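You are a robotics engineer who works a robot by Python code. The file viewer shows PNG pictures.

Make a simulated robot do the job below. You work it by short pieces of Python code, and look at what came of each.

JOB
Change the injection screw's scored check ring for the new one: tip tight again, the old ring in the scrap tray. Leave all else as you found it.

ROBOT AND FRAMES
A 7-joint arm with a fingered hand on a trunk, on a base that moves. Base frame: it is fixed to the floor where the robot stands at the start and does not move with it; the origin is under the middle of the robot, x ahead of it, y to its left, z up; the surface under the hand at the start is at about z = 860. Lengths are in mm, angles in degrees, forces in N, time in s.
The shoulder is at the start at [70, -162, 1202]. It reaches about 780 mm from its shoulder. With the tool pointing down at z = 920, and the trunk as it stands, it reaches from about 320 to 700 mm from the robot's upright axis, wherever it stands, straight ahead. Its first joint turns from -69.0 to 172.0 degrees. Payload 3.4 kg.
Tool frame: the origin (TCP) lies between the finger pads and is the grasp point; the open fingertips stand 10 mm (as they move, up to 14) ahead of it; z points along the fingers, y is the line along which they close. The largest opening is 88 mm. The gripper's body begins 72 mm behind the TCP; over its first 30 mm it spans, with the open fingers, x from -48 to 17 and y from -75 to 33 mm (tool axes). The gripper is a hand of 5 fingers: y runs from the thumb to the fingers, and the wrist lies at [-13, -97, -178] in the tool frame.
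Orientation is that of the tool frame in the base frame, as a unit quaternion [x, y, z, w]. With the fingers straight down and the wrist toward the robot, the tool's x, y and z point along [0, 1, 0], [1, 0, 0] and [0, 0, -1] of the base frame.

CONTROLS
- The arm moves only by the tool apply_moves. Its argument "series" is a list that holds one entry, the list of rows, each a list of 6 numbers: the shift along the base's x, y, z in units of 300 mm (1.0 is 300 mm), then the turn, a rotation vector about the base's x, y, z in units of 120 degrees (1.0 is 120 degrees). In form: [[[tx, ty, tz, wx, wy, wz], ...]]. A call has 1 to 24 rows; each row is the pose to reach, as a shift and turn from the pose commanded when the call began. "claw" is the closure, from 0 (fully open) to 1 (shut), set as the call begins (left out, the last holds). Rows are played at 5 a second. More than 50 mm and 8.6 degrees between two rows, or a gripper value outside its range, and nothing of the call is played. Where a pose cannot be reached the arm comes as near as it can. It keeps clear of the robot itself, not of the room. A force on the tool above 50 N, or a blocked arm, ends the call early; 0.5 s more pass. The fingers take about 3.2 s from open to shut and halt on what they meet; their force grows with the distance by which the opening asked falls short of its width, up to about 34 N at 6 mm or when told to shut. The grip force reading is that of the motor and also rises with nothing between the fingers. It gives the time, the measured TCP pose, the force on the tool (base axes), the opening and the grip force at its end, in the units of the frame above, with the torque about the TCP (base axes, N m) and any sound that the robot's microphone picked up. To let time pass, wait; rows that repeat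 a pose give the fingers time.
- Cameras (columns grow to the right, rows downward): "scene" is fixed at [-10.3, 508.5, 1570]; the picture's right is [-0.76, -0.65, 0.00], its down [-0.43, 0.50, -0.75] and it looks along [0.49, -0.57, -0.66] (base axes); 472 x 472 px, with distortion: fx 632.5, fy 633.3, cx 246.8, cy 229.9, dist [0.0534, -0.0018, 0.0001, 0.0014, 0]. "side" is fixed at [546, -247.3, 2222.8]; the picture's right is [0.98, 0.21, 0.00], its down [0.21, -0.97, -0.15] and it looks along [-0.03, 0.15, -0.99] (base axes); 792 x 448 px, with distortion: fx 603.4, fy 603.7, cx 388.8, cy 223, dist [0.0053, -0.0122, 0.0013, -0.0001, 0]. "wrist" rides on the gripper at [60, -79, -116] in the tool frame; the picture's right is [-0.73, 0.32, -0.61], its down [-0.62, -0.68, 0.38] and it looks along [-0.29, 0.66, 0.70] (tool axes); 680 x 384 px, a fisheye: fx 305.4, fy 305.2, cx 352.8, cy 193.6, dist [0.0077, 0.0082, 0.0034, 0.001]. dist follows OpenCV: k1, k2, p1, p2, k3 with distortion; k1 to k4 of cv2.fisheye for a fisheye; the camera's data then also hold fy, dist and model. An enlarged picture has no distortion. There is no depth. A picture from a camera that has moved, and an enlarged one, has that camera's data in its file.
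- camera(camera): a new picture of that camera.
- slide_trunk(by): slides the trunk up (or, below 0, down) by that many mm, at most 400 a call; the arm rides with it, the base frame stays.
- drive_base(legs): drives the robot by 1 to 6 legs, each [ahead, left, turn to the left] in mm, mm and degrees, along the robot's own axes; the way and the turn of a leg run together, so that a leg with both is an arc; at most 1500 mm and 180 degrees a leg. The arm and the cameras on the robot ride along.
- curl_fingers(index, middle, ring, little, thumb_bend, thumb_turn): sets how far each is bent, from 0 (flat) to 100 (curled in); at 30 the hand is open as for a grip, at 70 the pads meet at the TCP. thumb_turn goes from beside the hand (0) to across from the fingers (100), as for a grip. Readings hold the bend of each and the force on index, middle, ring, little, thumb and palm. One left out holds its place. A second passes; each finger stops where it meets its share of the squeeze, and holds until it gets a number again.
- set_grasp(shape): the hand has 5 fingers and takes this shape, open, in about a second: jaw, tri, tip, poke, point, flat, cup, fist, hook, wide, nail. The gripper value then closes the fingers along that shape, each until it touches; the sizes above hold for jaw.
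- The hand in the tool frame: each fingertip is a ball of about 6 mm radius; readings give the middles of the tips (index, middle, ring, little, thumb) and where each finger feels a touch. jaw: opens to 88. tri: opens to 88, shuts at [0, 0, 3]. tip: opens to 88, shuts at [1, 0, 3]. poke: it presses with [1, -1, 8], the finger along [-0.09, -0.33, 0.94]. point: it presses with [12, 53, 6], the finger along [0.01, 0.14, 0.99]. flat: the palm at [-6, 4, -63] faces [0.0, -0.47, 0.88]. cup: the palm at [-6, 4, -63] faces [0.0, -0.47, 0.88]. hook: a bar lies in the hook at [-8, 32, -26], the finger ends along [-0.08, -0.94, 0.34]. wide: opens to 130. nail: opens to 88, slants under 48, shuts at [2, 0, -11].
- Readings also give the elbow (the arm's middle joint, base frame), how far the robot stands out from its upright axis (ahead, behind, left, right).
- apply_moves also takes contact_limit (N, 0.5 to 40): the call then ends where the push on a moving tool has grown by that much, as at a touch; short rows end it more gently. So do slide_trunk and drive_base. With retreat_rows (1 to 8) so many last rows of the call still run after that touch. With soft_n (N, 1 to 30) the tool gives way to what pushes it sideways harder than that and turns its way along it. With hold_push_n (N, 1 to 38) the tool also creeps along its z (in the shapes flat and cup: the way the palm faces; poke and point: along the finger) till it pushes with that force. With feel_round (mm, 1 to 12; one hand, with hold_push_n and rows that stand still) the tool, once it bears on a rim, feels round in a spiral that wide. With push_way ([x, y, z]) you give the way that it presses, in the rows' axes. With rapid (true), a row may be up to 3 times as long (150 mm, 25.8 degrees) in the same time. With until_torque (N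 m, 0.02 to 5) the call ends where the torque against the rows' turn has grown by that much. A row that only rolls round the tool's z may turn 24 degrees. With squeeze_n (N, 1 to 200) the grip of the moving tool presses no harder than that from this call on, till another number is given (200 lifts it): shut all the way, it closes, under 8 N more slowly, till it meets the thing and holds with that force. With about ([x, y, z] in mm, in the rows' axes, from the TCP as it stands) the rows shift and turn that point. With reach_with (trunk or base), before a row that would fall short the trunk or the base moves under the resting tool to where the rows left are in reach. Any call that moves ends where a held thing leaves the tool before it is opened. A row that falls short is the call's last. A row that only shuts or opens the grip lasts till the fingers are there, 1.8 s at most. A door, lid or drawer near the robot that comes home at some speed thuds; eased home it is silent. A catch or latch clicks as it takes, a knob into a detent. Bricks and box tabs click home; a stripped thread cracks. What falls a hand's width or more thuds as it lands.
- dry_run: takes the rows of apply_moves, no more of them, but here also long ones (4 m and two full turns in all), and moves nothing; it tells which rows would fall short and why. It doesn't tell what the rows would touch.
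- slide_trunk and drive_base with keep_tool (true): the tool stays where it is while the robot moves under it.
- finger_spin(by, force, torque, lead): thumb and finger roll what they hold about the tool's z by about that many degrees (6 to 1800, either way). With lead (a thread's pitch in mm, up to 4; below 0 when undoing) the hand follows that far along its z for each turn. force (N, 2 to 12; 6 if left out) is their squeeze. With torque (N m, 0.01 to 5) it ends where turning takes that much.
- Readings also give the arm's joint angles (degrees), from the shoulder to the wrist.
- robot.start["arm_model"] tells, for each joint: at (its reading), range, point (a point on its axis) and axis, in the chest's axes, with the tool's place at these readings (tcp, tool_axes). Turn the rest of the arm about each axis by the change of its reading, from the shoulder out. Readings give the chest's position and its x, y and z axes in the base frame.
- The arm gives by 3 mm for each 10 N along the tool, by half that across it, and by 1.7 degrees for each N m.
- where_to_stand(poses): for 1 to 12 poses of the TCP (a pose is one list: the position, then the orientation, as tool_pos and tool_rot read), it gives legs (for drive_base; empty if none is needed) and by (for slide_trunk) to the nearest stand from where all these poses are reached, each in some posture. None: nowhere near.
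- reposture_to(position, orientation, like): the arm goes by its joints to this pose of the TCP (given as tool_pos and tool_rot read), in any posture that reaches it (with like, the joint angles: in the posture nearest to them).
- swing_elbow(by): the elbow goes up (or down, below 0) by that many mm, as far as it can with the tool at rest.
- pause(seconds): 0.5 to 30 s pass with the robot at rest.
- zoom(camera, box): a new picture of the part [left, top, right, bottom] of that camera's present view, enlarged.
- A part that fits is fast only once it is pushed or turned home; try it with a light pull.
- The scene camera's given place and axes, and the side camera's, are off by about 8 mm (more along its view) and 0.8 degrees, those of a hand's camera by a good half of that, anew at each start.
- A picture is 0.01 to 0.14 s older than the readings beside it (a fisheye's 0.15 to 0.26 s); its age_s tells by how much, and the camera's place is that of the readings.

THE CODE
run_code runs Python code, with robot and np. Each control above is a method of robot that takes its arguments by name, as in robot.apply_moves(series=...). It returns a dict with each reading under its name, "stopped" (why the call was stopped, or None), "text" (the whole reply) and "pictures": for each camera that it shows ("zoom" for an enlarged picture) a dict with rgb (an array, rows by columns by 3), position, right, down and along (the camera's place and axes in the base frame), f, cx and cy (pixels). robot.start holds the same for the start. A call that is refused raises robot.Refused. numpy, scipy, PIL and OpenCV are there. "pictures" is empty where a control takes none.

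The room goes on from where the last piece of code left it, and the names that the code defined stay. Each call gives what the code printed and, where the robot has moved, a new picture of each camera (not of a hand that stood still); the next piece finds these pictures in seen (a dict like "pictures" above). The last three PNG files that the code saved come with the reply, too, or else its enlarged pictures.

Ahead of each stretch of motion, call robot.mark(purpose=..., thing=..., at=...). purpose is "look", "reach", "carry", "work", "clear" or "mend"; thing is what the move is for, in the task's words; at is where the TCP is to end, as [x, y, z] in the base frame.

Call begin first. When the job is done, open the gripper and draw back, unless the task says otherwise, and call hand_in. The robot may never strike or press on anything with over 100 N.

Request:
begin()

```text
The code runs in /workdir/runs/start0.
time_s: 0.0
tool_pos: [400.1, -41.1, 1134.8]
tool_rot: [0.708, 0.706, 0.0, 0.0]
wrist_force: [-0.2, 0.1, 0.0]
wrist_torque: [0.02, 0.04, -0.01]
grip_width: 87.6
grip_force: 0.1
shape: jaw
bend: [30.0, 30.0, 30.0, 30.0, 30.0, 97.0]
finger forces: [0.0, 0.1, 0.0, 0.0, 0.1, 0.0]
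fingertips: [[4.5, 48.8, 2.2], [-8.9, 49.8, 3.3], [-23.0, 50.1, -0.2], [-36.3, 48.4, -16.3], [0.4, -49.8, 0.8]]
joint angles: [132.6, 32.6, -108.7, 133.8, 82.4, -75.4, 101.5]
elbow: [276.1, -304.0, 1379.2]
trunk travel left (down, up): [-688.0, 252.0]
robot x, y, heading: [-3.5, -0.0, -0.1]
stands out: [464.0, 261.0, 261.0, 374.0]
chest position: [-0.5, -1.4, 1202.7]
chest axes: [[1.0, 0.0, -0.0006], [0.0, 1.0, 0.0013], [0.0006, -0.0013, 1.0]]
at 0 s; pictures: scene, wrist, side
```

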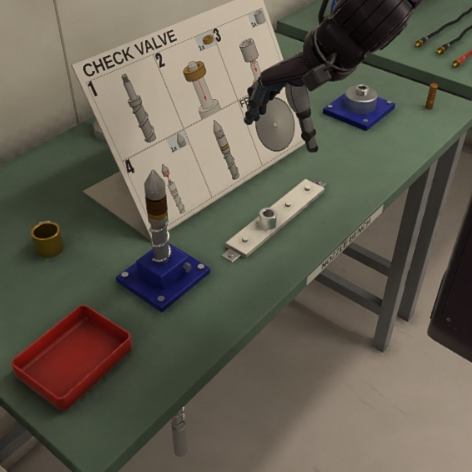

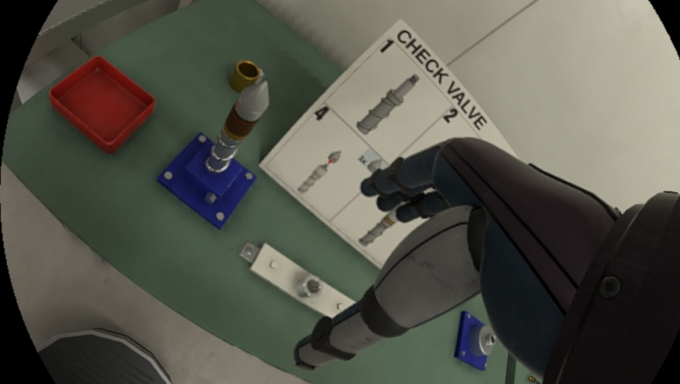

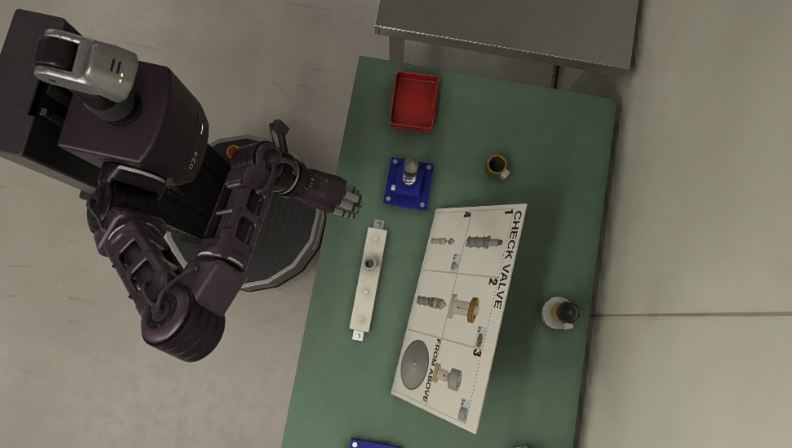

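```python
from PIL import Image
def save(p,name):
    Image.fromarray(np.asarray(p['rgb']).astype(np.uint8)).save(name)
def Z(cam,box,name):
    r=robot.zoom(camera=cam,box=box); p=r['pictures']['zoom']; save(p,name); return p
a=Z('scene',[60,0,330,270],'a.png')
b=Z('side',[380,190,630,440],'b.png')
c=Z('scene',[90,160,240,310],'c.png')
print(a['rgb'].shape,{k:v for k,v in a.items() if k!='rgb'})
print(robot.start['arm_model'])
```

```text
(472, 472, 3) {'position': array([ -10.3,  508.5, 1570. ]), 'right': array([-0.7587, -0.6515,  0.    ]), 'down': array([-0.4279,  0.4983, -0.7541]), 'along': array([ 0.4912, -0.5721, -0.6568]), 'f': 1109.0, 'cx': 326.2, 'cy': 400.7, 'age_s': 0.073}
{'at': [132.63, 32.6, -108.74, 133.8, 82.42, -75.4, 101.53], 'range': [[-66.0, 170.0], [-23.0, 147.0], [-147.0, 147.0], [2.0, 144.0], [-164.0, 164.0], [-81.0, 81.0], [-172.0, 172.0]], 'point': [[69.3, -93.5, 0.2], [69.3, -160.1, 0.2], [126.8, -210.0, 53.2], [277.7, -303.5, 179.9], [302.0, -219.6, 167.3], [301.9, -51.3, 111.0], [335.0, -51.3, 67.1]], 'axis': [[0.0, -1.0, 0.0013], [0.6776, -0.001, -0.7354], [0.6196, -0.538, 0.5716], [-0.5144, 0.2717, 0.8134], [-0.001, 0.9483, -0.3174], [0.7822, 0.1985, 0.5906], [0.6027, -0.0007, -0.798]], 'slides': [False, False, False, False, False, False, False], 'tcp': [399.0, -38.8, -66.8], 'tool_axes': [[0.0015, 1.0, 0.0003], [1.0, -0.0015, 0.0011], [0.0011, 0.0003, -1.0]]}
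at 0 s; pictures: a.png, b.png, c.png
```

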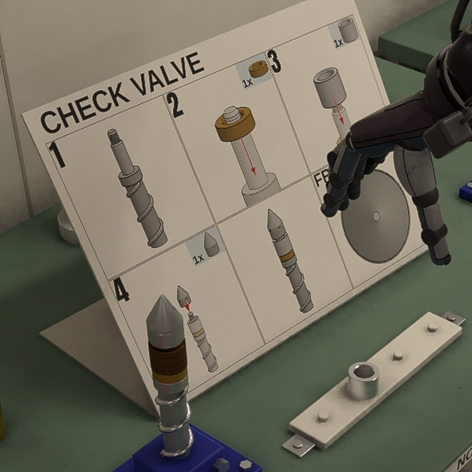

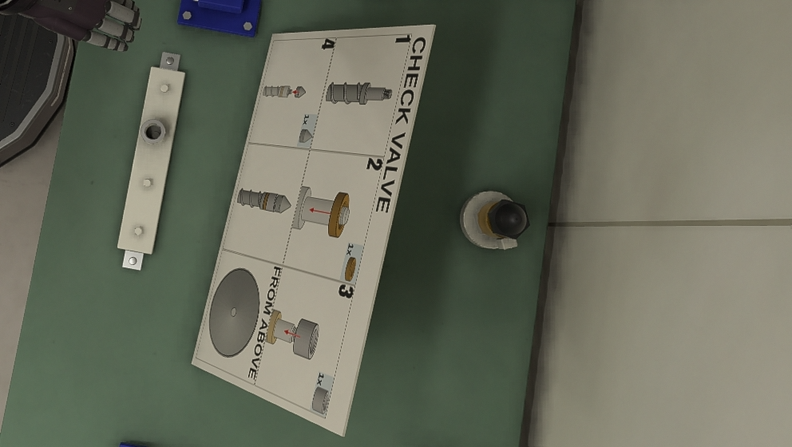

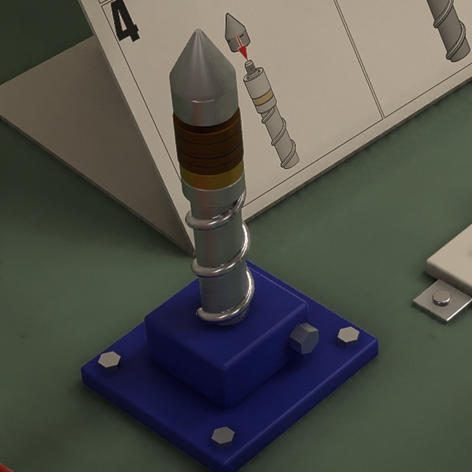

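```python
a=Z('scene',[115,160,195,240],'a.png')
b=Z('scene',[215,160,335,280],'b.png')
c=Z('wrist',[190,60,300,190],'c.png')
for p in (a,b,c): print(p['rgb'].shape,{k:v for k,v in p.items() if k!='rgb'})
```

```text
(472, 472, 3) {'position': array([ -10.3,  508.5, 1570. ]), 'right': array([-0.7587, -0.6515,  0.    ]), 'down': array([-0.4279,  0.4983, -0.7541]), 'along': array([ 0.4912, -0.5721, -0.6568]), 'f': 3738.8, 'cx': 777.9, 'cy': 412.5, 'age_s': 0.073}
(472, 472, 3) {'position': array([ -10.3,  508.5, 1570. ]), 'right': array([-0.7587, -0.6515,  0.    ]), 'down': array([-0.4279,  0.4983, -0.7541]), 'along': array([ 0.4912, -0.5721, -0.6568]), 'f': 2489.9, 'cx': 125.2, 'cy': 274.8, 'age_s': 0.073}
(680, 680, 3) {'position': array([ 322.3,   19.1, 1250.1]), 'right': array([ 0.32  , -0.728 ,  0.6062]), 'down': array([-0.6825, -0.621 , -0.3855]), 'along': array([ 0.6571, -0.2904, -0.6956]), 'f': 1341.0, 'cx': 880.9, 'cy': 696.0, 'age_s': 0.23}
at 0 s; pictures: a.png, b.png, c.png
```

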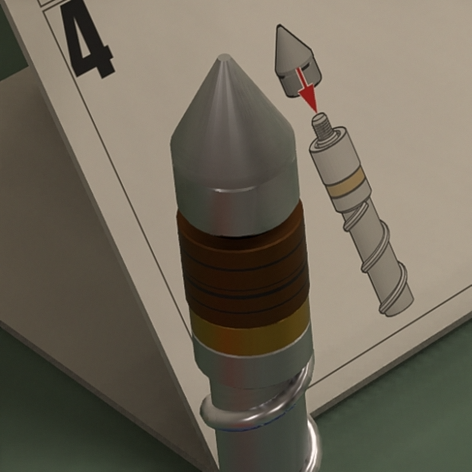

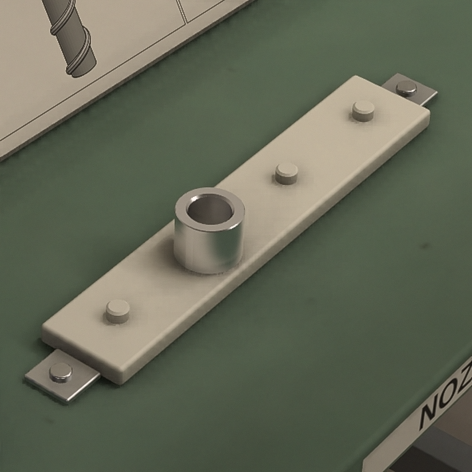

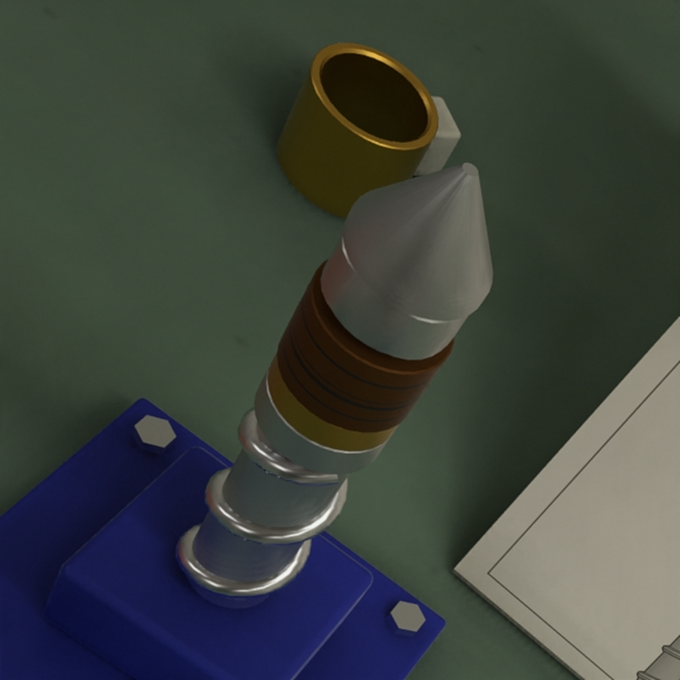

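```python
d=Z('side',[350,140,480,215],'d.png')
e=Z('side',[305,215,435,345],'e.png')
f=Z('wrist',[230,225,370,335],'f.png')
for p in (d,e,f): print(p['rgb'].shape,{k:v for k,v in p.items() if k!='rgb'})
```

```text
(447, 792, 3) {'position': array([ 546. , -247.3, 2222.8]), 'right': array([0.9769, 0.2135, 0.    ]), 'down': array([ 0.2109, -0.9651, -0.155 ]), 'along': array([-0.0331,  0.1514, -0.9879]), 'f': 3594.8, 'cx': 239.9, 'cy': 494.7, 'age_s': 0.068}
(447, 792, 3) {'position': array([ 546. , -247.3, 2222.8]), 'right': array([0.9769, 0.2135, 0.    ]), 'down': array([ 0.2109, -0.9651, -0.155 ]), 'along': array([-0.0331,  0.1514, -0.9879]), 'f': 2078.7, 'cx': 460.6, 'cy': 27.4, 'age_s': 0.068}
(680, 680, 3) {'position': array([ 322.3,   19.1, 1250.1]), 'right': array([ 0.32  , -0.728 ,  0.6062]), 'down': array([-0.6825, -0.621 , -0.3855]), 'along': array([ 0.6571, -0.2904, -0.6956]), 'f': 1308.7, 'cx': 600.3, 'cy': -73.8, 'age_s': 0.23}
at 0 s; pictures: d.png, e.png, f.png
```

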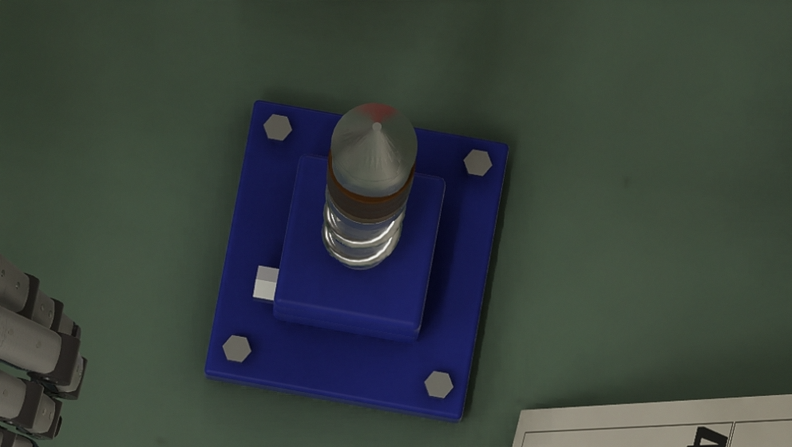

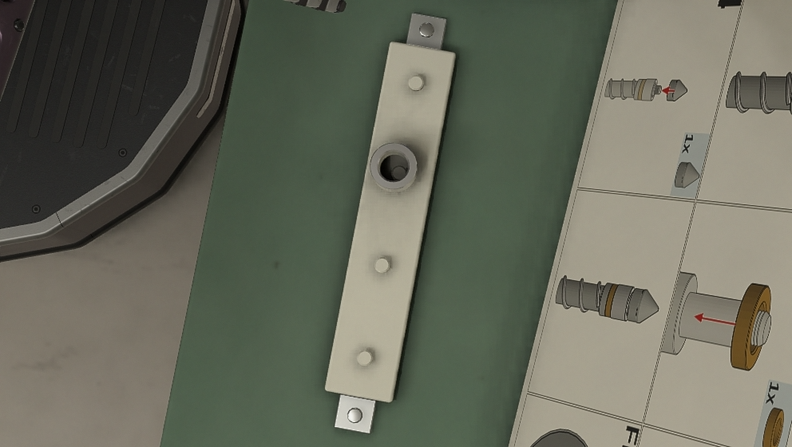

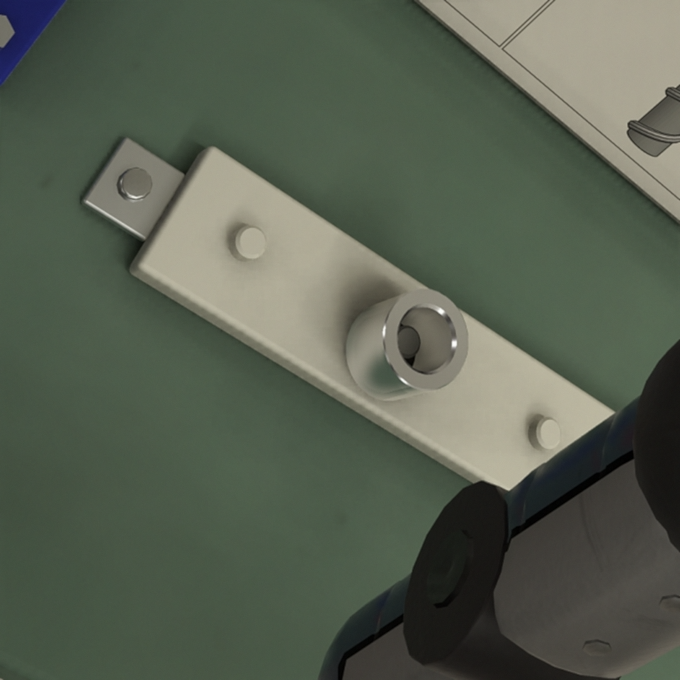

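```python
from scipy.spatial.transform import Rotation as R
def ray(p,uv):
    d=p['right']*(uv[0]-p['cx'])/p['f']+p['down']*(uv[1]-p['cy'])/p['f']+p['along']
    return np.array(p['position'],float), d/np.linalg.norm(d)
def tri(obs):
    A=np.zeros((3,3));B=np.zeros(3);rs=[ray(p,uv) for p,uv in obs]
    for o,d_ in rs:
        M=np.eye(3)-np.outer(d_,d_);A+=M;B+=M@o
    X=np.linalg.solve(A,B)
    return X,[round(float(np.linalg.norm(np.cross(X-o,d_))),1) for o,d_ in rs]
def onz(p,uv,z):
    o,d_=ray(p,uv);return o+d_*(z-o[2])/d_[2]
def proj(p,X):
    v=np.array(X)-p['position'];return np.array([p['cx']+p['f']*v@p['right']/(v@p['along']),p['cy']+p['f']*v@p['down']/(v@p['along'])])
np.set_printoptions(precision=2,suppress=True)
S0=dict(a=a,b=b,c=c,d=d,e=e,f=f)
g=Z('scene',[90,160,240,310],'g.png');S0['g']=g
h=Z('wrist',[140,110,280,240],'h.png');S0['h']=h
i_=Z('scene',[0,290,150,440],'i.png');S0['i']=i_
pts={'apex':[(a,(223,57)),(c,(469,169)),(d,(377,126))],
'peg1':[(b,(117,306)),(e,(415,82)),(f,(251,243))],
'peg3':[(b,(286,169)),(e,(381,265)),(f,(548,434))],
'peg4':[(b,(363,106)),(e,(364,357))],
'ring':[(b,(209,208)),(e,(393,166)),(f,(426,339))],
'scr1':[(b,(60,370)),(e,(426,30)),(f,(136,183))],
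'bolt++':[(g,(109,359)),(c,(155,431)),(d,(478,162))],
'bolt+-':[(c,(408,617)),(d,(439,384))],
'bolt-+':[(g,(223,435)),(d,(278,127))],
'bolt--':[(g,(348,334)),(d,(237,348))]}
for k,v in pts.items(): print(k,*tri(v))
```

```text
apex [ 529.01   62.77 1071.81] [7.6, 3.2, 5.3]
peg1 [484.6  -77.61 880.91] [10.1, 7.3, 4.1]
peg3 [ 489.3  -197.92  877.87] [10.3, 7.6, 4.2]
peg4 [ 493.09 -257.71  880.18] [8.4, 8.4]
ring [ 483.53 -135.55  897.53] [9.9, 7.3, 4.2]
scr1 [483.75 -40.95 871.4 ] [10.1, 7.6, 3.9]
bolt++ [566.52 107.68 884.14] [9.6, 4.4, 5.9]
bolt+- [566.41  18.45 878.55] [2.0, 2.0]
bolt-+ [490.74 105.39 886.19] [7.9, 7.9]
bolt-- [494.12  18.   884.76] [8.1, 8.1]
at 0 s; pictures: g.png, h.png, i.png
```

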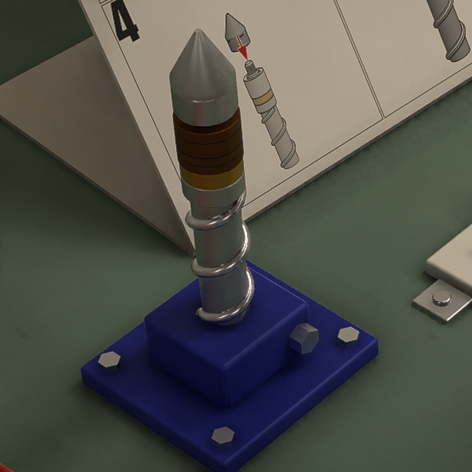

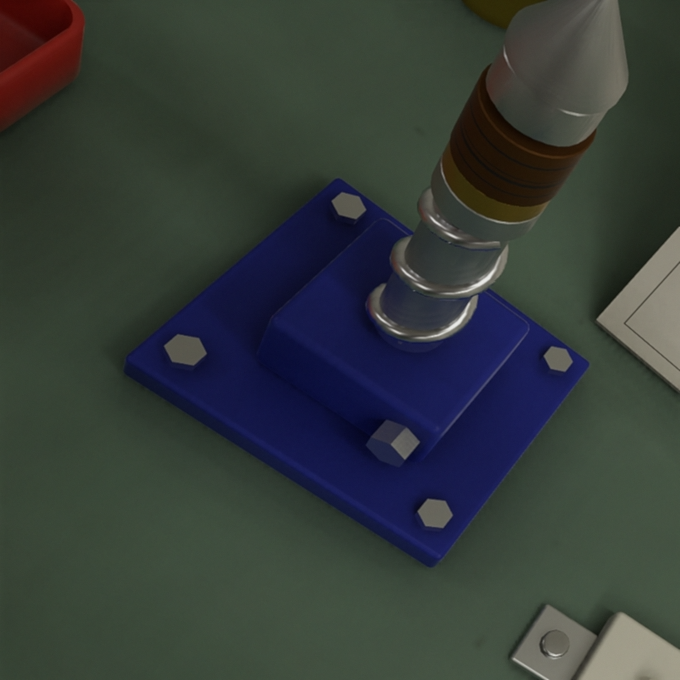

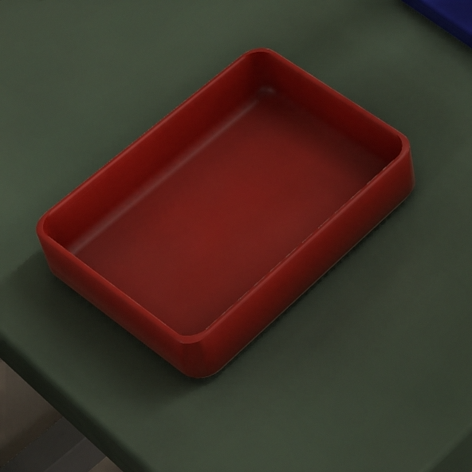

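```python
a=Z('scene',[100,60,180,140],'a.png')
b=Z('scene',[165,25,255,115],'b.png')
c=Z('wrist',[345,60,435,150],'c.png')
```

```text
at 0 s; pictures: a.png, b.png, c.png
```

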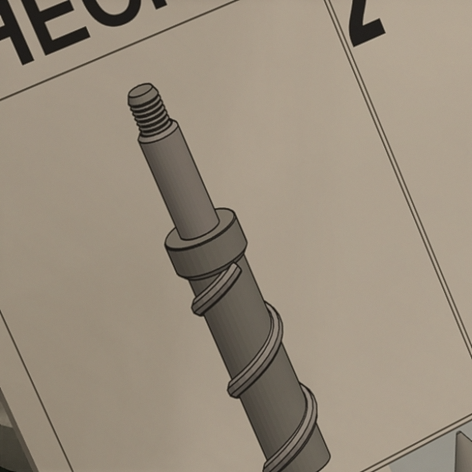

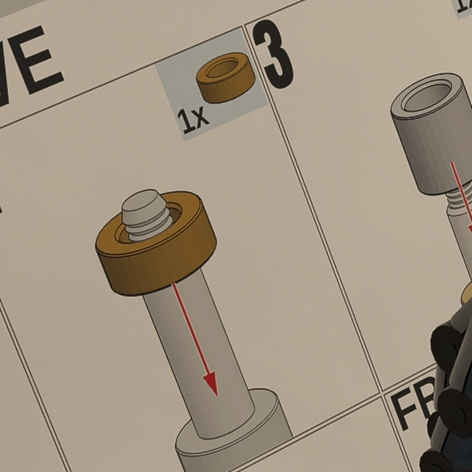

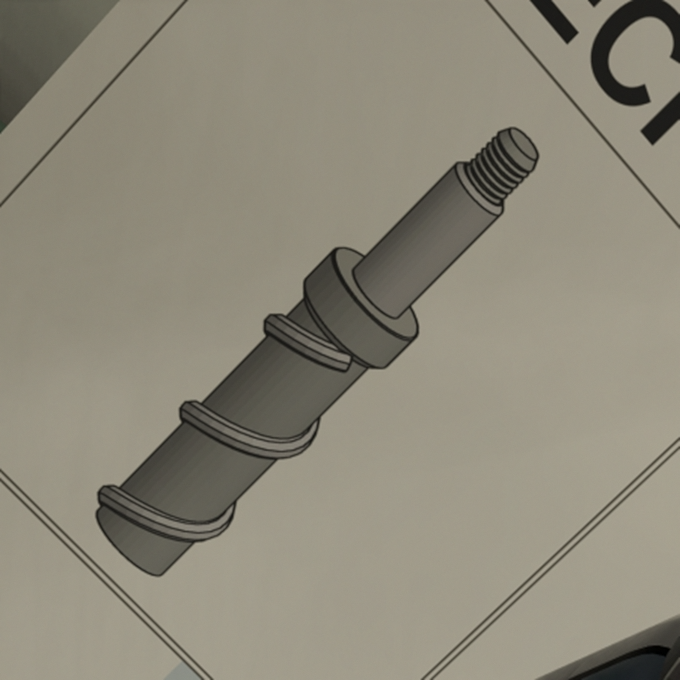

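```python
S0['fs']=Z('scene',[235,70,335,170],'a.png')
S0['fd']=Z('side',[280,160,410,235],'b.png')
S0['fw']=Z('wrist',[270,140,510,380],'c.png')
```

```text
at 0 s; pictures: a.png, b.png, c.png
```

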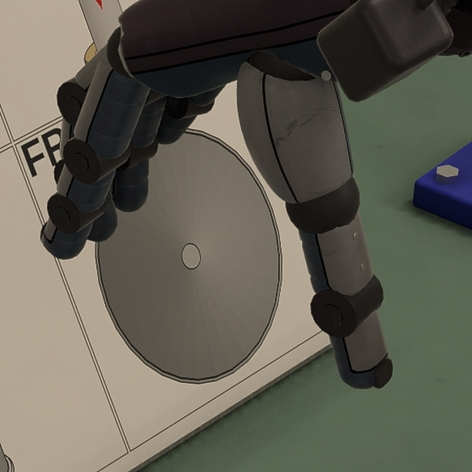

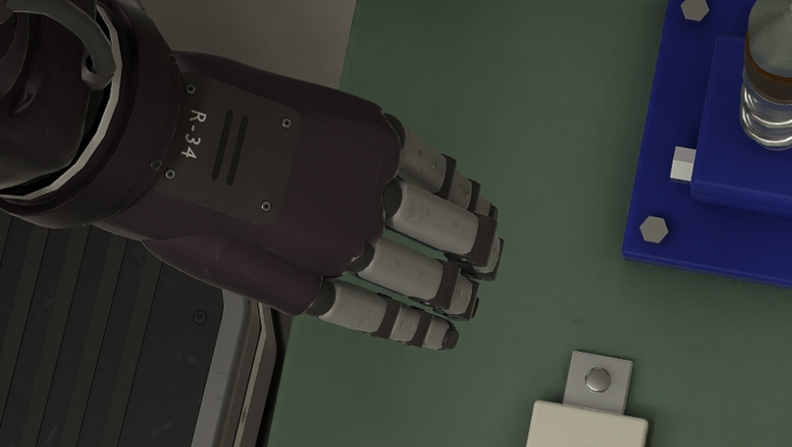

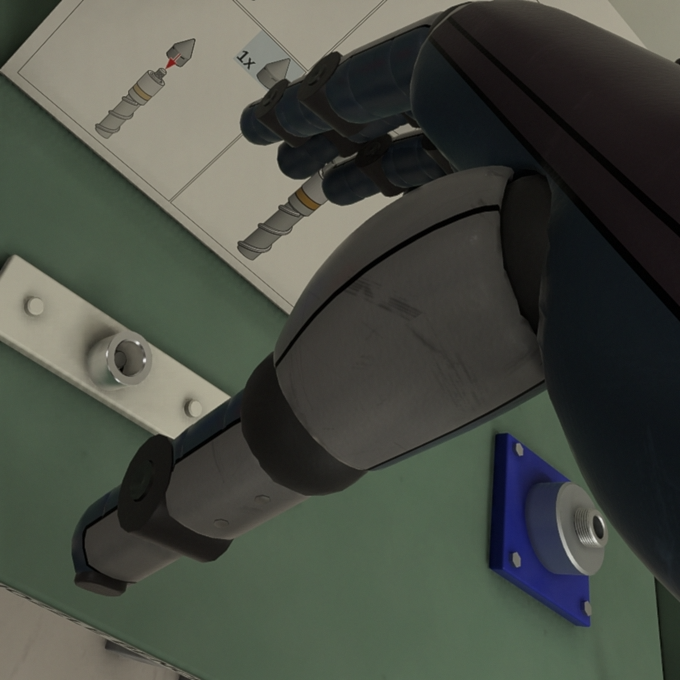

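```python
import cv2
def tipsW(r):
    Rm=R.from_quat(r['tool_rot']).as_matrix();return np.array(r['tool_pos'])+np.array(r['fingertips'])@Rm.T
print(robot.start.keys())
T=tipsW(robot.start)
def overlay(p,Xs,rad,name,scale=1):
    im=np.ascontiguousarray(np.asarray(p['rgb']).astype(np.uint8)).copy()
    im=np.clip((im/255.)**0.7*255,0,255).astype(np.uint8)
    if scale!=1: im=cv2.resize(im,None,fx=scale,fy=scale,interpolation=cv2.INTER_CUBIC)
    for X in Xs:
        uv=(proj(p,X)+.5)*scale-.5; rr=rad*p['f']/((X-p['position'])@p['along'])*scale
        cv2.circle(im,(int(uv[0]*16),int(uv[1]*16)),int(rr*16),(0,255,0),1,cv2.LINE_AA,4)
        print(name,proj(p,X),round(rr/scale,1))
    Image.fromarray(im).save(name)
overlay(S0['fs'],T,6,'a.png',2);overlay(S0['fd'],T,6,'b.png');overlay(S0['fw'],T,6,'c.png',1)
```

```text
dict_keys(['stopped', 'text', 'time_s', 'tool_pos', 'tool_rot', 'wrist_force', 'wrist_torque', 'grip_width', 'grip_force', 'shape', 'bend', 'finger forces', 'fingertips', 'joint angles', 'elbow', 'trunk travel left (down, up)', 'robot x, y, heading', 'stands out', 'chest position', 'chest axes', 'pictures', 'arm_model'])
a.png [ 80.43 251.9 ] 21.8
a.png [108.88 234.77] 21.5
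a.png [140.54 203.57] 21.4
a.png [176.66 136.54] 21.5
a.png [379.34 372.41] 23.1
b.png [495.66 198.47] 19.4
b.png [489.29 241.42] 19.4
b.png [479.47 283.45] 19.5
b.png [461.55 314.92] 19.9
b.png [181.85 142.67] 19.4
c.png [261.25 111.68] 23.2
c.png [295.48 142.8 ] 22.6
c.png [341.2  169.65] 22.3
c.png [420.38 183.82] 23.4
c.png [114.58 513.78] 36.1
at 0 s; pictures: a.png, b.png, c.png
```

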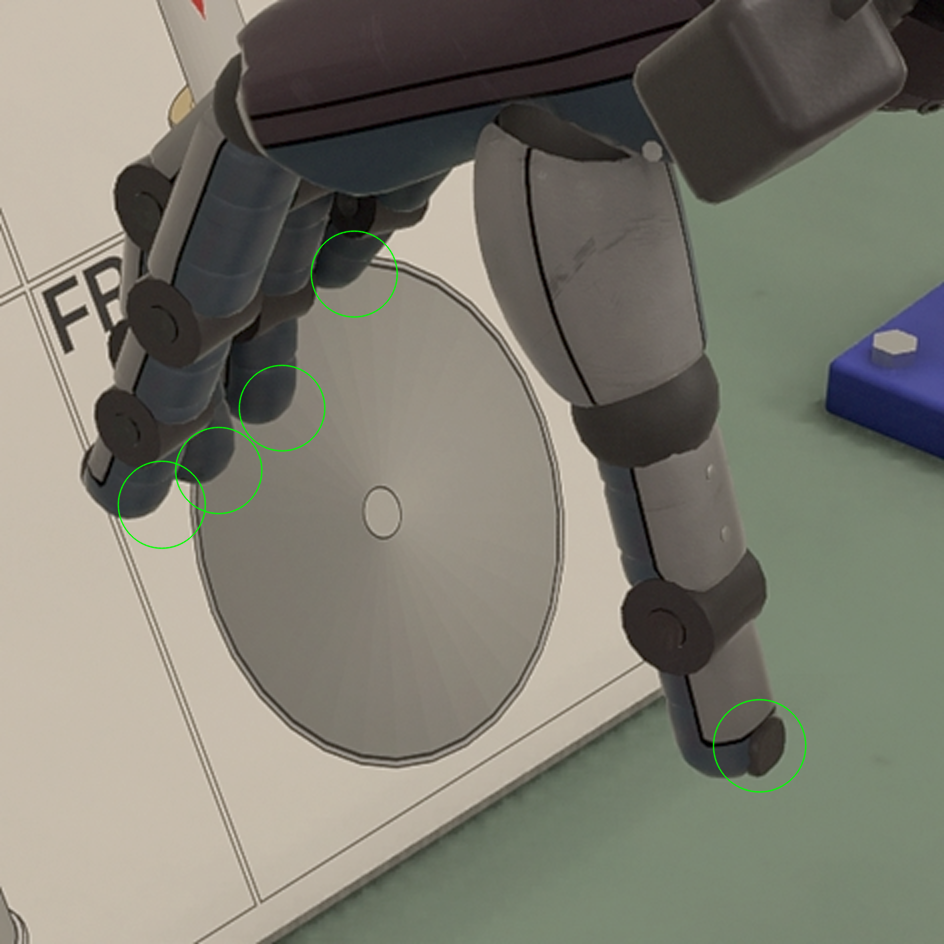

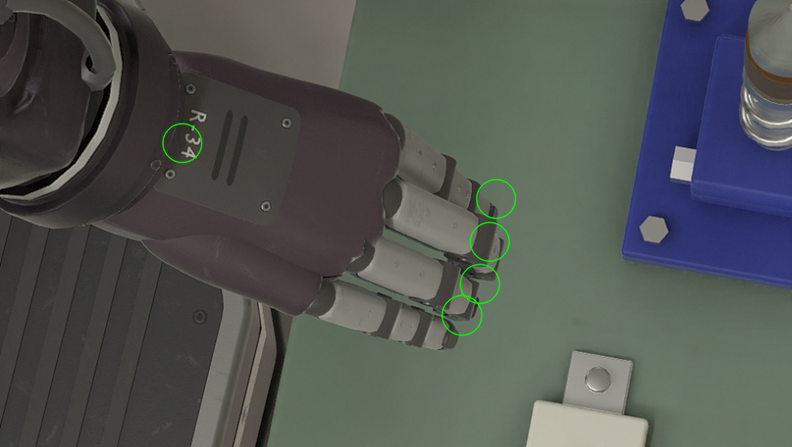

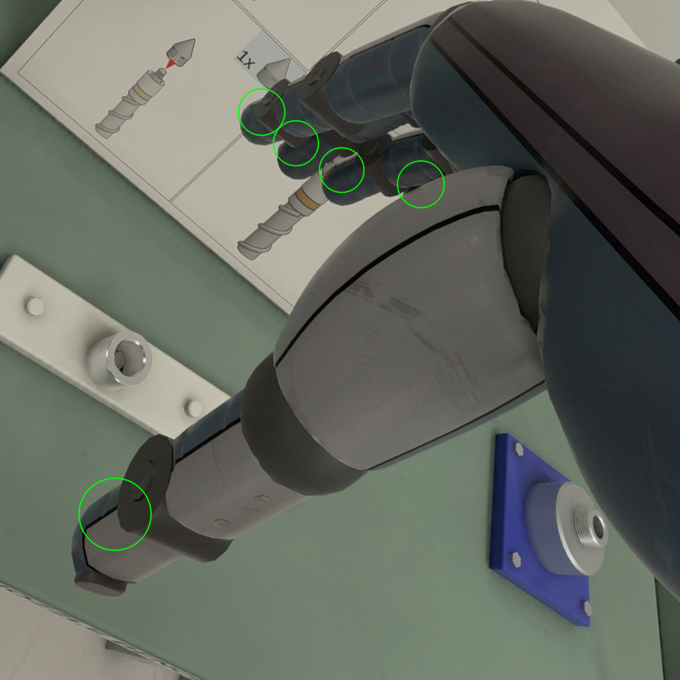

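```python
from scipy.optimize import least_squares
for k,cn in dict(a='scene',b='scene',c='wrist',d='side',e='side',f='wrist',g='scene',h='wrist',i='scene',fs='scene',fd='side',fw='wrist').items(): S0[k]['cam']=cn
CAMS=['scene','side','wrist']
corr={k:np.zeros(6) for k in CAMS}
def fix(p,cc=None):
    cc=corr[p['cam']] if cc is None else cc
    M=np.stack([p['right'],p['down'],p['along']],1)
    U,_,V=np.linalg.svd(M);M=U@V
    M2=M@R.from_rotvec(np.radians(cc[3:])).as_matrix()
    q=dict(p);q['position']=p['position']+M@cc[:3];q['right'],q['down'],q['along']=M2.T
    return q
def Z(cam,box,name=None):
    r=robot.zoom(camera=cam,box=[int(round(x)) for x in box]); p=r['pictures']['zoom']; p['cam']=cam
    if name: save(p,name)
    return p
s=S0
OBS=[('apex',s['a'],(223,57),1.5),('apex',s['c'],(469,169),1.5),('apex',s['d'],(377,126),1.5),
('peg1',s['b'],(117,306),1),('peg1',s['e'],(415,82),1),('peg1',s['f'],(251,243),1),
('peg3',s['b'],(286,169),1),('peg3',s['e'],(381,265),1),('peg3',s['f'],(548,434),1),
('peg4',s['b'],(363,106),1),('peg4',s['e'],(364,357),1),
('ring',s['b'],(209,208),1),('ring',s['e'],(393,166),1),('ring',s['f'],(426,339),1),
('scr1',s['b'],(60,370),1.5),('scr1',s['e'],(426,30),1.5),('scr1',s['f'],(136,183),1.5),
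('b++',s['g'],(109,359),1),('b++',s['c'],(155,431),1),('b++',s['d'],(478,162),1),('b++',s['h'],(348,205),1),
('b+-',s['c'],(408,617),1),('b+-',s['d'],(439,384),1),('b+-',s['h'],(558,359),1),
('b-+',s['g'],(223,435),1),('b-+',s['d'],(278,127),1),('b-+',s['h'],(185,350),1),
('b--',s['g'],(348,334),1),('b--',s['d'],(237,348),1),('b--',s['h'],(435,514),1)]
KN=[(T[0],s['fs'],(65.5,240.5),4),(T[1],s['fs'],(99.5,224),4),(T[2],s['fs'],(131,195),4),(T[3],s['fs'],(169,129),5),(T[4],s['fs'],(362,367),5),
(T[0],s['fw'],(262,124),4),(T[1],s['fw'],(298,158),4),(T[2],s['fw'],(343,184),4),(T[4],s['fw'],(110,548),8),
(T[1],s['fd'],(478,260),10),(T[3],s['fd'],(440,332),10)]
P={}
def BA(verbose=True):
    names=sorted(set(o[0] for o in OBS))
    x0=np.concatenate([corr[k] for k in CAMS]+[P[n] if n in P else tri([(o[1],o[2]) for o in OBS if o[0]==n])[0] for n in names])
    def res(x):
        cc={k:x[6*i:6*i+6] for i,k in enumerate(CAMS)};Q={n:x[18+3*i:21+3*i] for i,n in enumerate(names)}
        cache={}
        def F(p):
            if id(p) not in cache: cache[id(p)]=fix(p,cc[p['cam']])
            return cache[id(p)]
        r=[(proj(F(p),Q[n])-uv)/sg for n,p,uv,sg in OBS]+[(proj(F(p),X)-uv)/sg for X,p,uv,sg in KN]
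        for k in CAMS:
            m=0.55 if k=='wrist' else 1
            r.append(cc[k]/(np.array([6,6,10,.6,.6,.6])*m))
        zb=np.array([Q[n][2] for n in('b++','b+-','b-+','b--')]);r.append((zb-zb.mean())/.1)
        zb=np.array([Q[n][2] for n in('peg1','peg3','peg4')]);r.append((zb-zb.mean())/.1)
        return np.concatenate(r)
    o=least_squares(res,x0,loss='soft_l1')
    for i,k in enumerate(CAMS): corr[k]=o.x[6*i:6*i+6]
    sd=np.sqrt(np.diag(np.linalg.inv(o.jac.T@o.jac)))
    for i,n in enumerate(names):
        P[n]=o.x[18+3*i:21+3*i]
        if verbose: print(n,P[n],sd[18+3*i:21+3*i])
    if verbose:
        print(corr,o.cost)
        rr=res(o.x)[:2*(len(OBS)+len(KN))].reshape(-1,2)
        print('big',[(OBS[i][0] if i<len(OBS) else 'KN%d'%(i-len(OBS)),(OBS+KN)[i][1]['cam'],rr[i]) for i in range(len(rr)) if np.abs(rr[i]).max()>1.3])
BA()
print(np.mean([P[n] for n in('b++','b+-','b-+','b--')],0))
p=Z('wrist',[390,65,430,105]);save(p,'a.png')
```

```text
apex [ 531.58   65.16 1069.13] [1.85 1.2  1.65]
b++ [569.74 110.42 877.53] [2.5  1.74 3.4 ]
b+- [572.48  22.63 877.52] [2.41 1.46 3.39]
b-+ [491.96 107.74 877.51] [1.97 1.68 3.39]
b-- [494.74  20.14 877.51] [1.86 1.4  3.39]
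peg1 [486.68 -75.8  876.65] [1.82 1.6  3.43]
peg3 [ 490.37 -194.97  876.63] [1.93 2.46 3.43]
peg4 [ 492.24 -254.59  876.64] [2.07 2.86 3.43]
ring [ 485.02 -133.14  895.13] [1.8  1.93 3.25]
scr1 [485.98 -38.96 866.72] [1.88 1.52 3.59]
{'scene': array([-0.83, -2.12, -6.85, -0.44,  0.41, -0.73]), 'side': array([ 1.59, -5.12,  9.84, -0.01,  0.28,  0.15]), 'wrist': array([ 0.15, -3.47,  2.  ,  0.16, -0.01, -0.1 ])} 7.832590493645712
big [('KN9', 'side', array([-1.31, -0.31]))]
[532.23  65.23 877.52]
at 0 s; pictures: a.png
```

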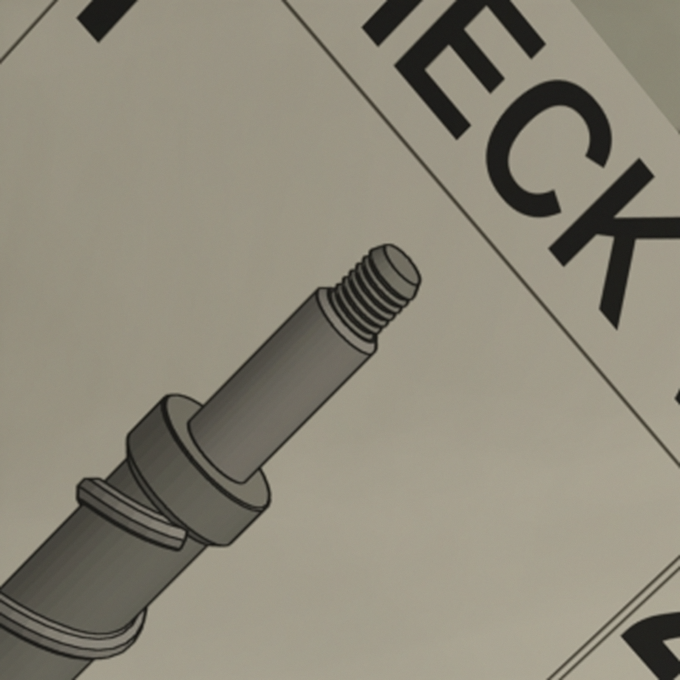

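```python
def circ(p,circles,name,scale=2,gam=0.7,pts=()):
    q=fix(p)
    im=np.asarray(p['rgb']).astype(np.uint8)
    im=np.clip((im/255.)**gam*255,0,255).astype(np.uint8)
    im=cv2.resize(im,None,fx=scale,fy=scale,interpolation=cv2.INTER_CUBIC)
    for (x,y,z,r_) in circles:
        for t in np.linspace(0,2*np.pi,48,endpoint=False):
            uv=(proj(q,np.array([x+r_*np.cos(t),y+r_*np.sin(t),z]))+.5)*scale-.5
            cv2.circle(im,(int(uv[0]*16),int(uv[1]*16)),16,(0,255,0),-1,cv2.LINE_AA,4)
    for X in pts:
        uv=(proj(q,X)+.5)*scale-.5; rr=6*q['f']/((X-q['position'])@q['along'])*scale
        cv2.circle(im,(int(uv[0]*16),int(uv[1]*16)),int(rr*16),(255,255,0),1,cv2.LINE_AA,4)
    Image.fromarray(im).save(name)
AX=np.array([531.7,65.2])
def edge_r(p,uv,ax):
    o,d_=ray(fix(p),uv);n=np.array([-d_[1],d_[0]]);n/=np.linalg.norm(n)
    t=((ax-o[:2])@d_[:2])/(d_[:2]@d_[:2]);return round(float((o[:2]-ax)@n),2),round(float(o[2]+t*d_[2]),1)
def front_z(p,uv,ax,r_):
    o,d_=ray(fix(p),uv);A=d_[:2]@d_[:2];w=o[:2]-ax;B=2*w@d_[:2];C=w@w-r_*r_
    t=(-B-np.sqrt(B*B-4*A*C))/2/A;return round(float(o[2]+t*d_[2]),1)
for uv in [(171,152),(297,148),(177,225),(304,218),(191,325),(311,315)]: print(uv,edge_r(s['a'],uv,AX))
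for uv,r_ in [((238,190),14),((242,236),14),((243,251),15),((250,328),15),((253,356),14.5),((255,378),14.5)]: print(uv,front_z(s['a'],uv,AX,r_))
RG=P['ring'][:2]
for uv in [(175,210),(245,210),(174,250),(242,250)]: print(uv,edge_r(s['b'],uv,RG))
for uv in [(187,208),(233,208)]: print('in',uv,edge_r(s['b'],uv,RG))
print(front_z(s['b'],(209,230),RG,15),front_z(s['b'],(208,274),RG,15))
for uv in [(106,310),(129,310)]: print('peg',uv,edge_r(s['b'],uv,P['peg1'][:2]))
print(front_z(s['b'],(118,324),P['peg1'][:2],4.7))
```

```text
(171, 152) (14.18, 1043.8)
(297, 148) (-14.87, 1041.6)
(177, 225) (14.77, 1022.2)
(304, 218) (-15.05, 1020.7)
(191, 325) (14.25, 991.2)
(311, 315) (-14.65, 990.7)
(238, 190) 1041.5
(242, 236) 1028.0
(243, 251) 1024.3
(250, 328) 1000.8
(253, 356) 991.6
(255, 378) 984.6
(175, 210) (14.48, 893.6)
(245, 210) (-15.3, 895.4)
(174, 250) (14.29, 871.0)
(242, 250) (-15.05, 872.9)
in (187, 208) (9.4, 894.9)
in (233, 208) (-10.16, 896.1)
895.8 871.1
peg (106, 310) (4.74, 874.5)
peg (129, 310) (-4.89, 874.7)
870.9
at 0 s; pictures: none, as the robot has not moved
```

```python
last=robot.start
R0=R.from_matrix(np.array([[0,1,0],[1,0,0],[0,0,-1]]).T)
def yawR(d): return R.from_euler('z',d,degrees=True)*R0
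def rows_to(wps,rot=None,step=30,ease=True,n=None,hold=0):
    p0=np.array(last['tool_pos'],float);r0=R.from_quat(last['tool_rot'])
    W=np.array([p0]+[np.array(w,float) for w in wps])
    if len(W)>2:
        for _ in range(3):
            N=[W[0]]
            for k in range(1,len(W)-1):
                for nb in (W[k-1],W[k+1]):
                    v=nb-W[k];L=np.linalg.norm(v);N.append(W[k]+v*min(.25,12/max(L,1e-6)))
            N.append(W[-1]);W=np.array(N)
    sl=np.concatenate([[0],np.cumsum(np.linalg.norm(np.diff(W,axis=0),axis=1))])
    rv=np.zeros(3) if rot is None else np.degrees((rot*r0.inv()).as_rotvec())
    if n is None: n=int(max(1,np.ceil(max(sl[-1]/step,np.linalg.norm(rv)/8)*(1.5 if ease else 1))))
    n=min(n,24-hold)
    rows=[]
    for k in range(1,n+1):
        u=k/n
        if ease: u=u*u*(3-2*u)
        p=np.array([np.interp(u*sl[-1],sl,W[:,j]) for j in range(3)])
        rows.append([float(x) for x in list((p-p0)/300)+list(rv*u/120)])
    return rows+[rows[-1]]*hold
def show(r,full=False):
    global last;last=r
    if full: print(r['text']);return r
    print({k:r.get(k) for k in('stopped','time_s','tool_pos','tool_rot','wrist_force','wrist_torque','grip_width','grip_force','finger forces')})
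    for l in r['text'].split('\n'):
        if 'sound' in l or 'mean' in l or 'touch' in l: print(l)
    return r
def go(wps,rot=None,step=30,ease=True,n=None,hold=0,full=False,**kw):
    return show(robot.apply_moves(series=[rows_to(wps,rot,step,ease,n,hold)],**kw),full)
p0=np.array(last['tool_pos'])
for nm,t in dict(screw=(532,64,1037),peg=(487,-76,882),ring=(485,-133,890),tray=(500,250,890)).items():
    for yw in (-30,0,30,60):
        r=robot.dry_run(series=[[list((np.array(t)-p0)/300)+[0,0,yw/120]]]);print(nm,yw,r['text'][:200])
tr=[onz(fix(s['i']),uv,885) for uv in [(258,46),(414,143),(194,345),(34,226)]];print(tr,np.mean(tr,0))
```

```text
screw -30 every row is in reach
fingertips at the last pose, as now bent (base frame): [[576.0, 44.0, 1035.0], [570.0, 32.0, 1034.0], [563.0, 20.0, 1037.0], [555.0, 9.0, 1053.0], [488.0, 90.0, 1036.0]]
screw 0 every row is in reach
fingertips at the last pose, as now bent (base frame): [[580.0, 69.0, 1035.0], [581.0, 55.0, 1034.0], [581.0, 41.0, 1037.0], [579.0, 28.0, 1053.0], [481.0, 65.0, 1036.0]]
screw 30 every row is in reach
fingertips at the last pose, as now bent (base frame): [[571.0, 93.0, 1035.0], [579.0, 82.0, 1034.0], [586.0, 70.0, 1037.0], [591.0, 57.0, 1053.0], [488.0, 40.0, 1036.0]]
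screw 60 every row is in reach
fingertips at the last pose, as now bent (base frame): [[552.0, 109.0, 1035.0], [564.0, 103.0, 1034.0], [576.0, 96.0, 1037.0], [587.0, 88.0, 1053.0], [506.0, 21.0, 1036.0]]
peg -30 every row is in reach
fingertips at the last pose, as now bent (base frame): [[531.0, -96.0, 880.0], [525.0, -108.0, 879.0], [518.0, -120.0, 882.0], [510.0, -131.0, 898.0], [443.0, -50.0, 881.0]]
peg 0 every row is in reach
fingertips at the last pose, as now bent (base frame): [[535.0, -71.0, 880.0], [536.0, -85.0, 879.0], [536.0, -99.0, 882.0], [534.0, -112.0, 898.0], [436.0, -75.0, 881.0]]
peg 30 every row is in reach
fingertips at the last pose, as now bent (base frame): [[526.0, -47.0, 880.0], [534.0, -58.0, 879.0], [541.0, -70.0, 882.0], [546.0, -83.0, 898.0], [443.0, -100.0, 881.0]]
peg 60 every row is in reach
fingertips at the last pose, as now bent (base frame): [[507.0, -31.0, 880.0], [519.0, -37.0, 879.0], [531.0, -44.0, 882.0], [542.0, -52.0, 898.0], [461.0, -119.0, 881.0]]
ring -30 every row is in reach
fingertips at the last pose, as now bent (base frame): [[529.0, -153.0, 888.0], [523.0, -165.0, 887.0], [516.0, -177.0, 890.0], [508.0, -188.0, 906.0], [441.0, -107.0, 889.0]]
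ring 0 every row is in reach
fingertips at the last pose, as now bent (base frame): [[533.0, -128.0, 888.0], [534.0, -142.0, 887.0], [534.0, -156.0, 890.0], [532.0, -169.0, 906.0], [434.0, -132.0, 889.0]]
ring 30 every row is in reach
fingertips at the last pose, as now bent (base frame): [[524.0, -104.0, 888.0], [532.0, -115.0, 887.0], [539.0, -127.0, 890.0], [544.0, -140.0, 906.0], [441.0, -157.0, 889.0]]
ring 60 every row is in reach
fingertips at the last pose, as now bent (base frame): [[505.0, -88.0, 888.0], [517.0, -94.0, 887.0], [529.0, -101.0, 890.0], [540.0, -109.0, 906.0], [459.0, -176.0, 889.0]]
tray -30 would fall short: row 1 (row 1: joint 2, 6 at its end (1 is at the shoulder); short by 74.0 mm and 6.0 degrees; no clear posture reaches the last pose from here; it does with the base 0.0 mm ahead and
tray 0 would fall short: row 1 (row 1: joint 2 at its end (1 is at the shoulder); short by 5.0 mm and 0.0 degrees; the last pose is in reach with the trunk moved by -50.0 mm; with reach_with the robot looks 
tray 30 every row is in reach
fingertips at the last pose, as now bent (base frame): [[539.0, 279.0, 888.0], [547.0, 268.0, 887.0], [554.0, 256.0, 890.0], [559.0, 243.0, 906.0], [456.0, 226.0, 889.0]]
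tray 60 every row is in reach
fingertips at the last pose, as now bent (base frame): [[520.0, 295.0, 888.0], [532.0, 289.0, 887.0], [544.0, 282.0, 890.0], [555.0, 274.0, 906.0], [474.0, 207.0, 889.0]]
[array([562.23, 194.91, 885.  ]), array([466.41, 185.42, 885.  ]), array([454.64, 311.43, 885.  ]), array([551.92, 320.04, 885.  ])] [508.8  252.95 885.  ]
at 0 s; pictures: scene, wrist, side
```

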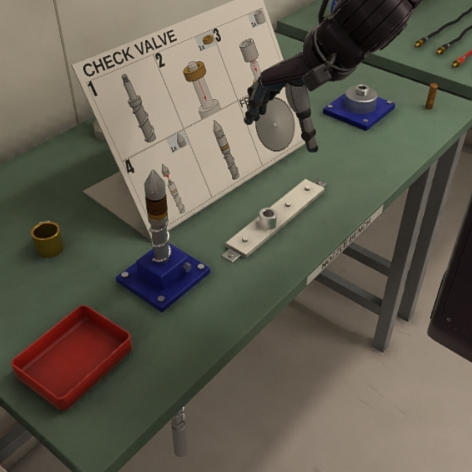

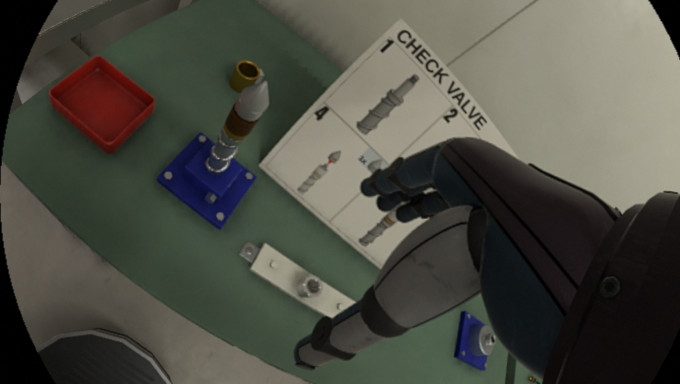

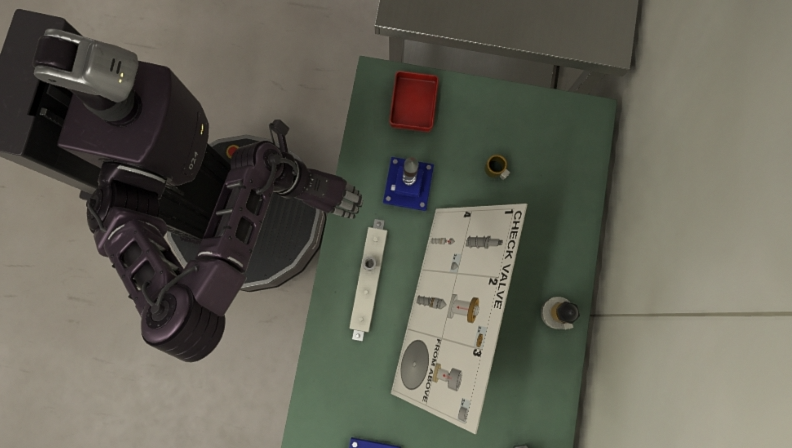

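```python
YW=20
robot.mark(purpose='reach',thing='screw tip',at=[532,64,1037])
show(robot.set_grasp(shape='tip'))
r=go([(532,64.3,1090)],yawR(YW),step=35,claw=0.4,full=True)
def uvfull(cam,X):
    p=robot.camera(camera=cam)['pictures'][cam];p['cam']=cam;q=fix(p)
    v=np.array(X)-q['position'];x,y,z=v@q['right'],v@q['down'],v@q['along']
    if cam=='wrist':
        th=np.arctan2(np.hypot(x,y),z);k=th*(1+.0077*th**2+.0082*th**4)/np.hypot(x,y)
        return np.array([p['cx']+p['f']*x*k,p['cy']+p['f']*y*k])
    return proj(q,X)
def ZX(cam,X,half,name=None):
    u=uvfull(cam,X);return Z(cam,[u[0]-half,u[1]-half,u[0]+half,u[1]+half],name)
S1=dict(a=ZX('wrist',(532,65,1065),110,'a.png'),b=ZX('wrist',(532,65,880),65,'b.png'),c=ZX('scene',(532,65,1065),45,'c.png'));T1=tipsW(r)
```

```text
{'stopped': None, 'time_s': 0.9, 'tool_pos': [400.1, -41.6, 1134.6], 'tool_rot': [0.708, 0.706, 0.0, 0.0], 'wrist_force': [0.2, 0.0, 0.2], 'wrist_torque': [0.03, 0.0, 0.01], 'grip_width': 87.9, 'grip_force': 0.0, 'finger forces': [0.1, 0.0, 0.0, 0.0, 0.0, 0.0]}
time_s: 3.6
tool_pos: [532.1, 64.5, 1091.9]
tool_rot: [0.574, 0.819, 0.001, -0.002]
wrist_force: [-0.6, -0.2, 0.1]
wrist_torque: [0.04, 0.01, 0.03]
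grip_width: 53.7
grip_force: 0.0
shape: tip
bend: [46.0, 93.0, 95.0, 96.0, 45.0, 99.0]
finger forces: [0.1, 0.0, 0.0, 0.0, 0.0, 0.1]
fingertips: [[0.3, 31.6, 2.5], [-7.3, -2.7, -39.4], [-20.9, -6.2, -45.7], [-30.6, -7.4, -52.8], [-0.1, -32.8, 3.3]]
joint angles: [118.5, 14.2, -114.1, 96.9, 80.5, -53.5, 69.8]
elbow: [343.2, -213.3, 1336.6]
joints allow a turn about the tool's z of: [70.0, -90.0]
trunk travel left (down, up): [-688.0, 252.0]
robot x, y, heading: [-3.5, -0.0, -0.1]
stands out: [577.0, 261.0, 261.0, 278.0]
chest position: [-0.1, -0.9, 1202.5]
chest axes: [[1.0, 0.0, -0.0009], [0.0, 1.0, 0.0009], [0.0009, -0.0009, 1.0]]
at 4 s; pictures: scene, wrist, side, a.png, b.png, c.png
```

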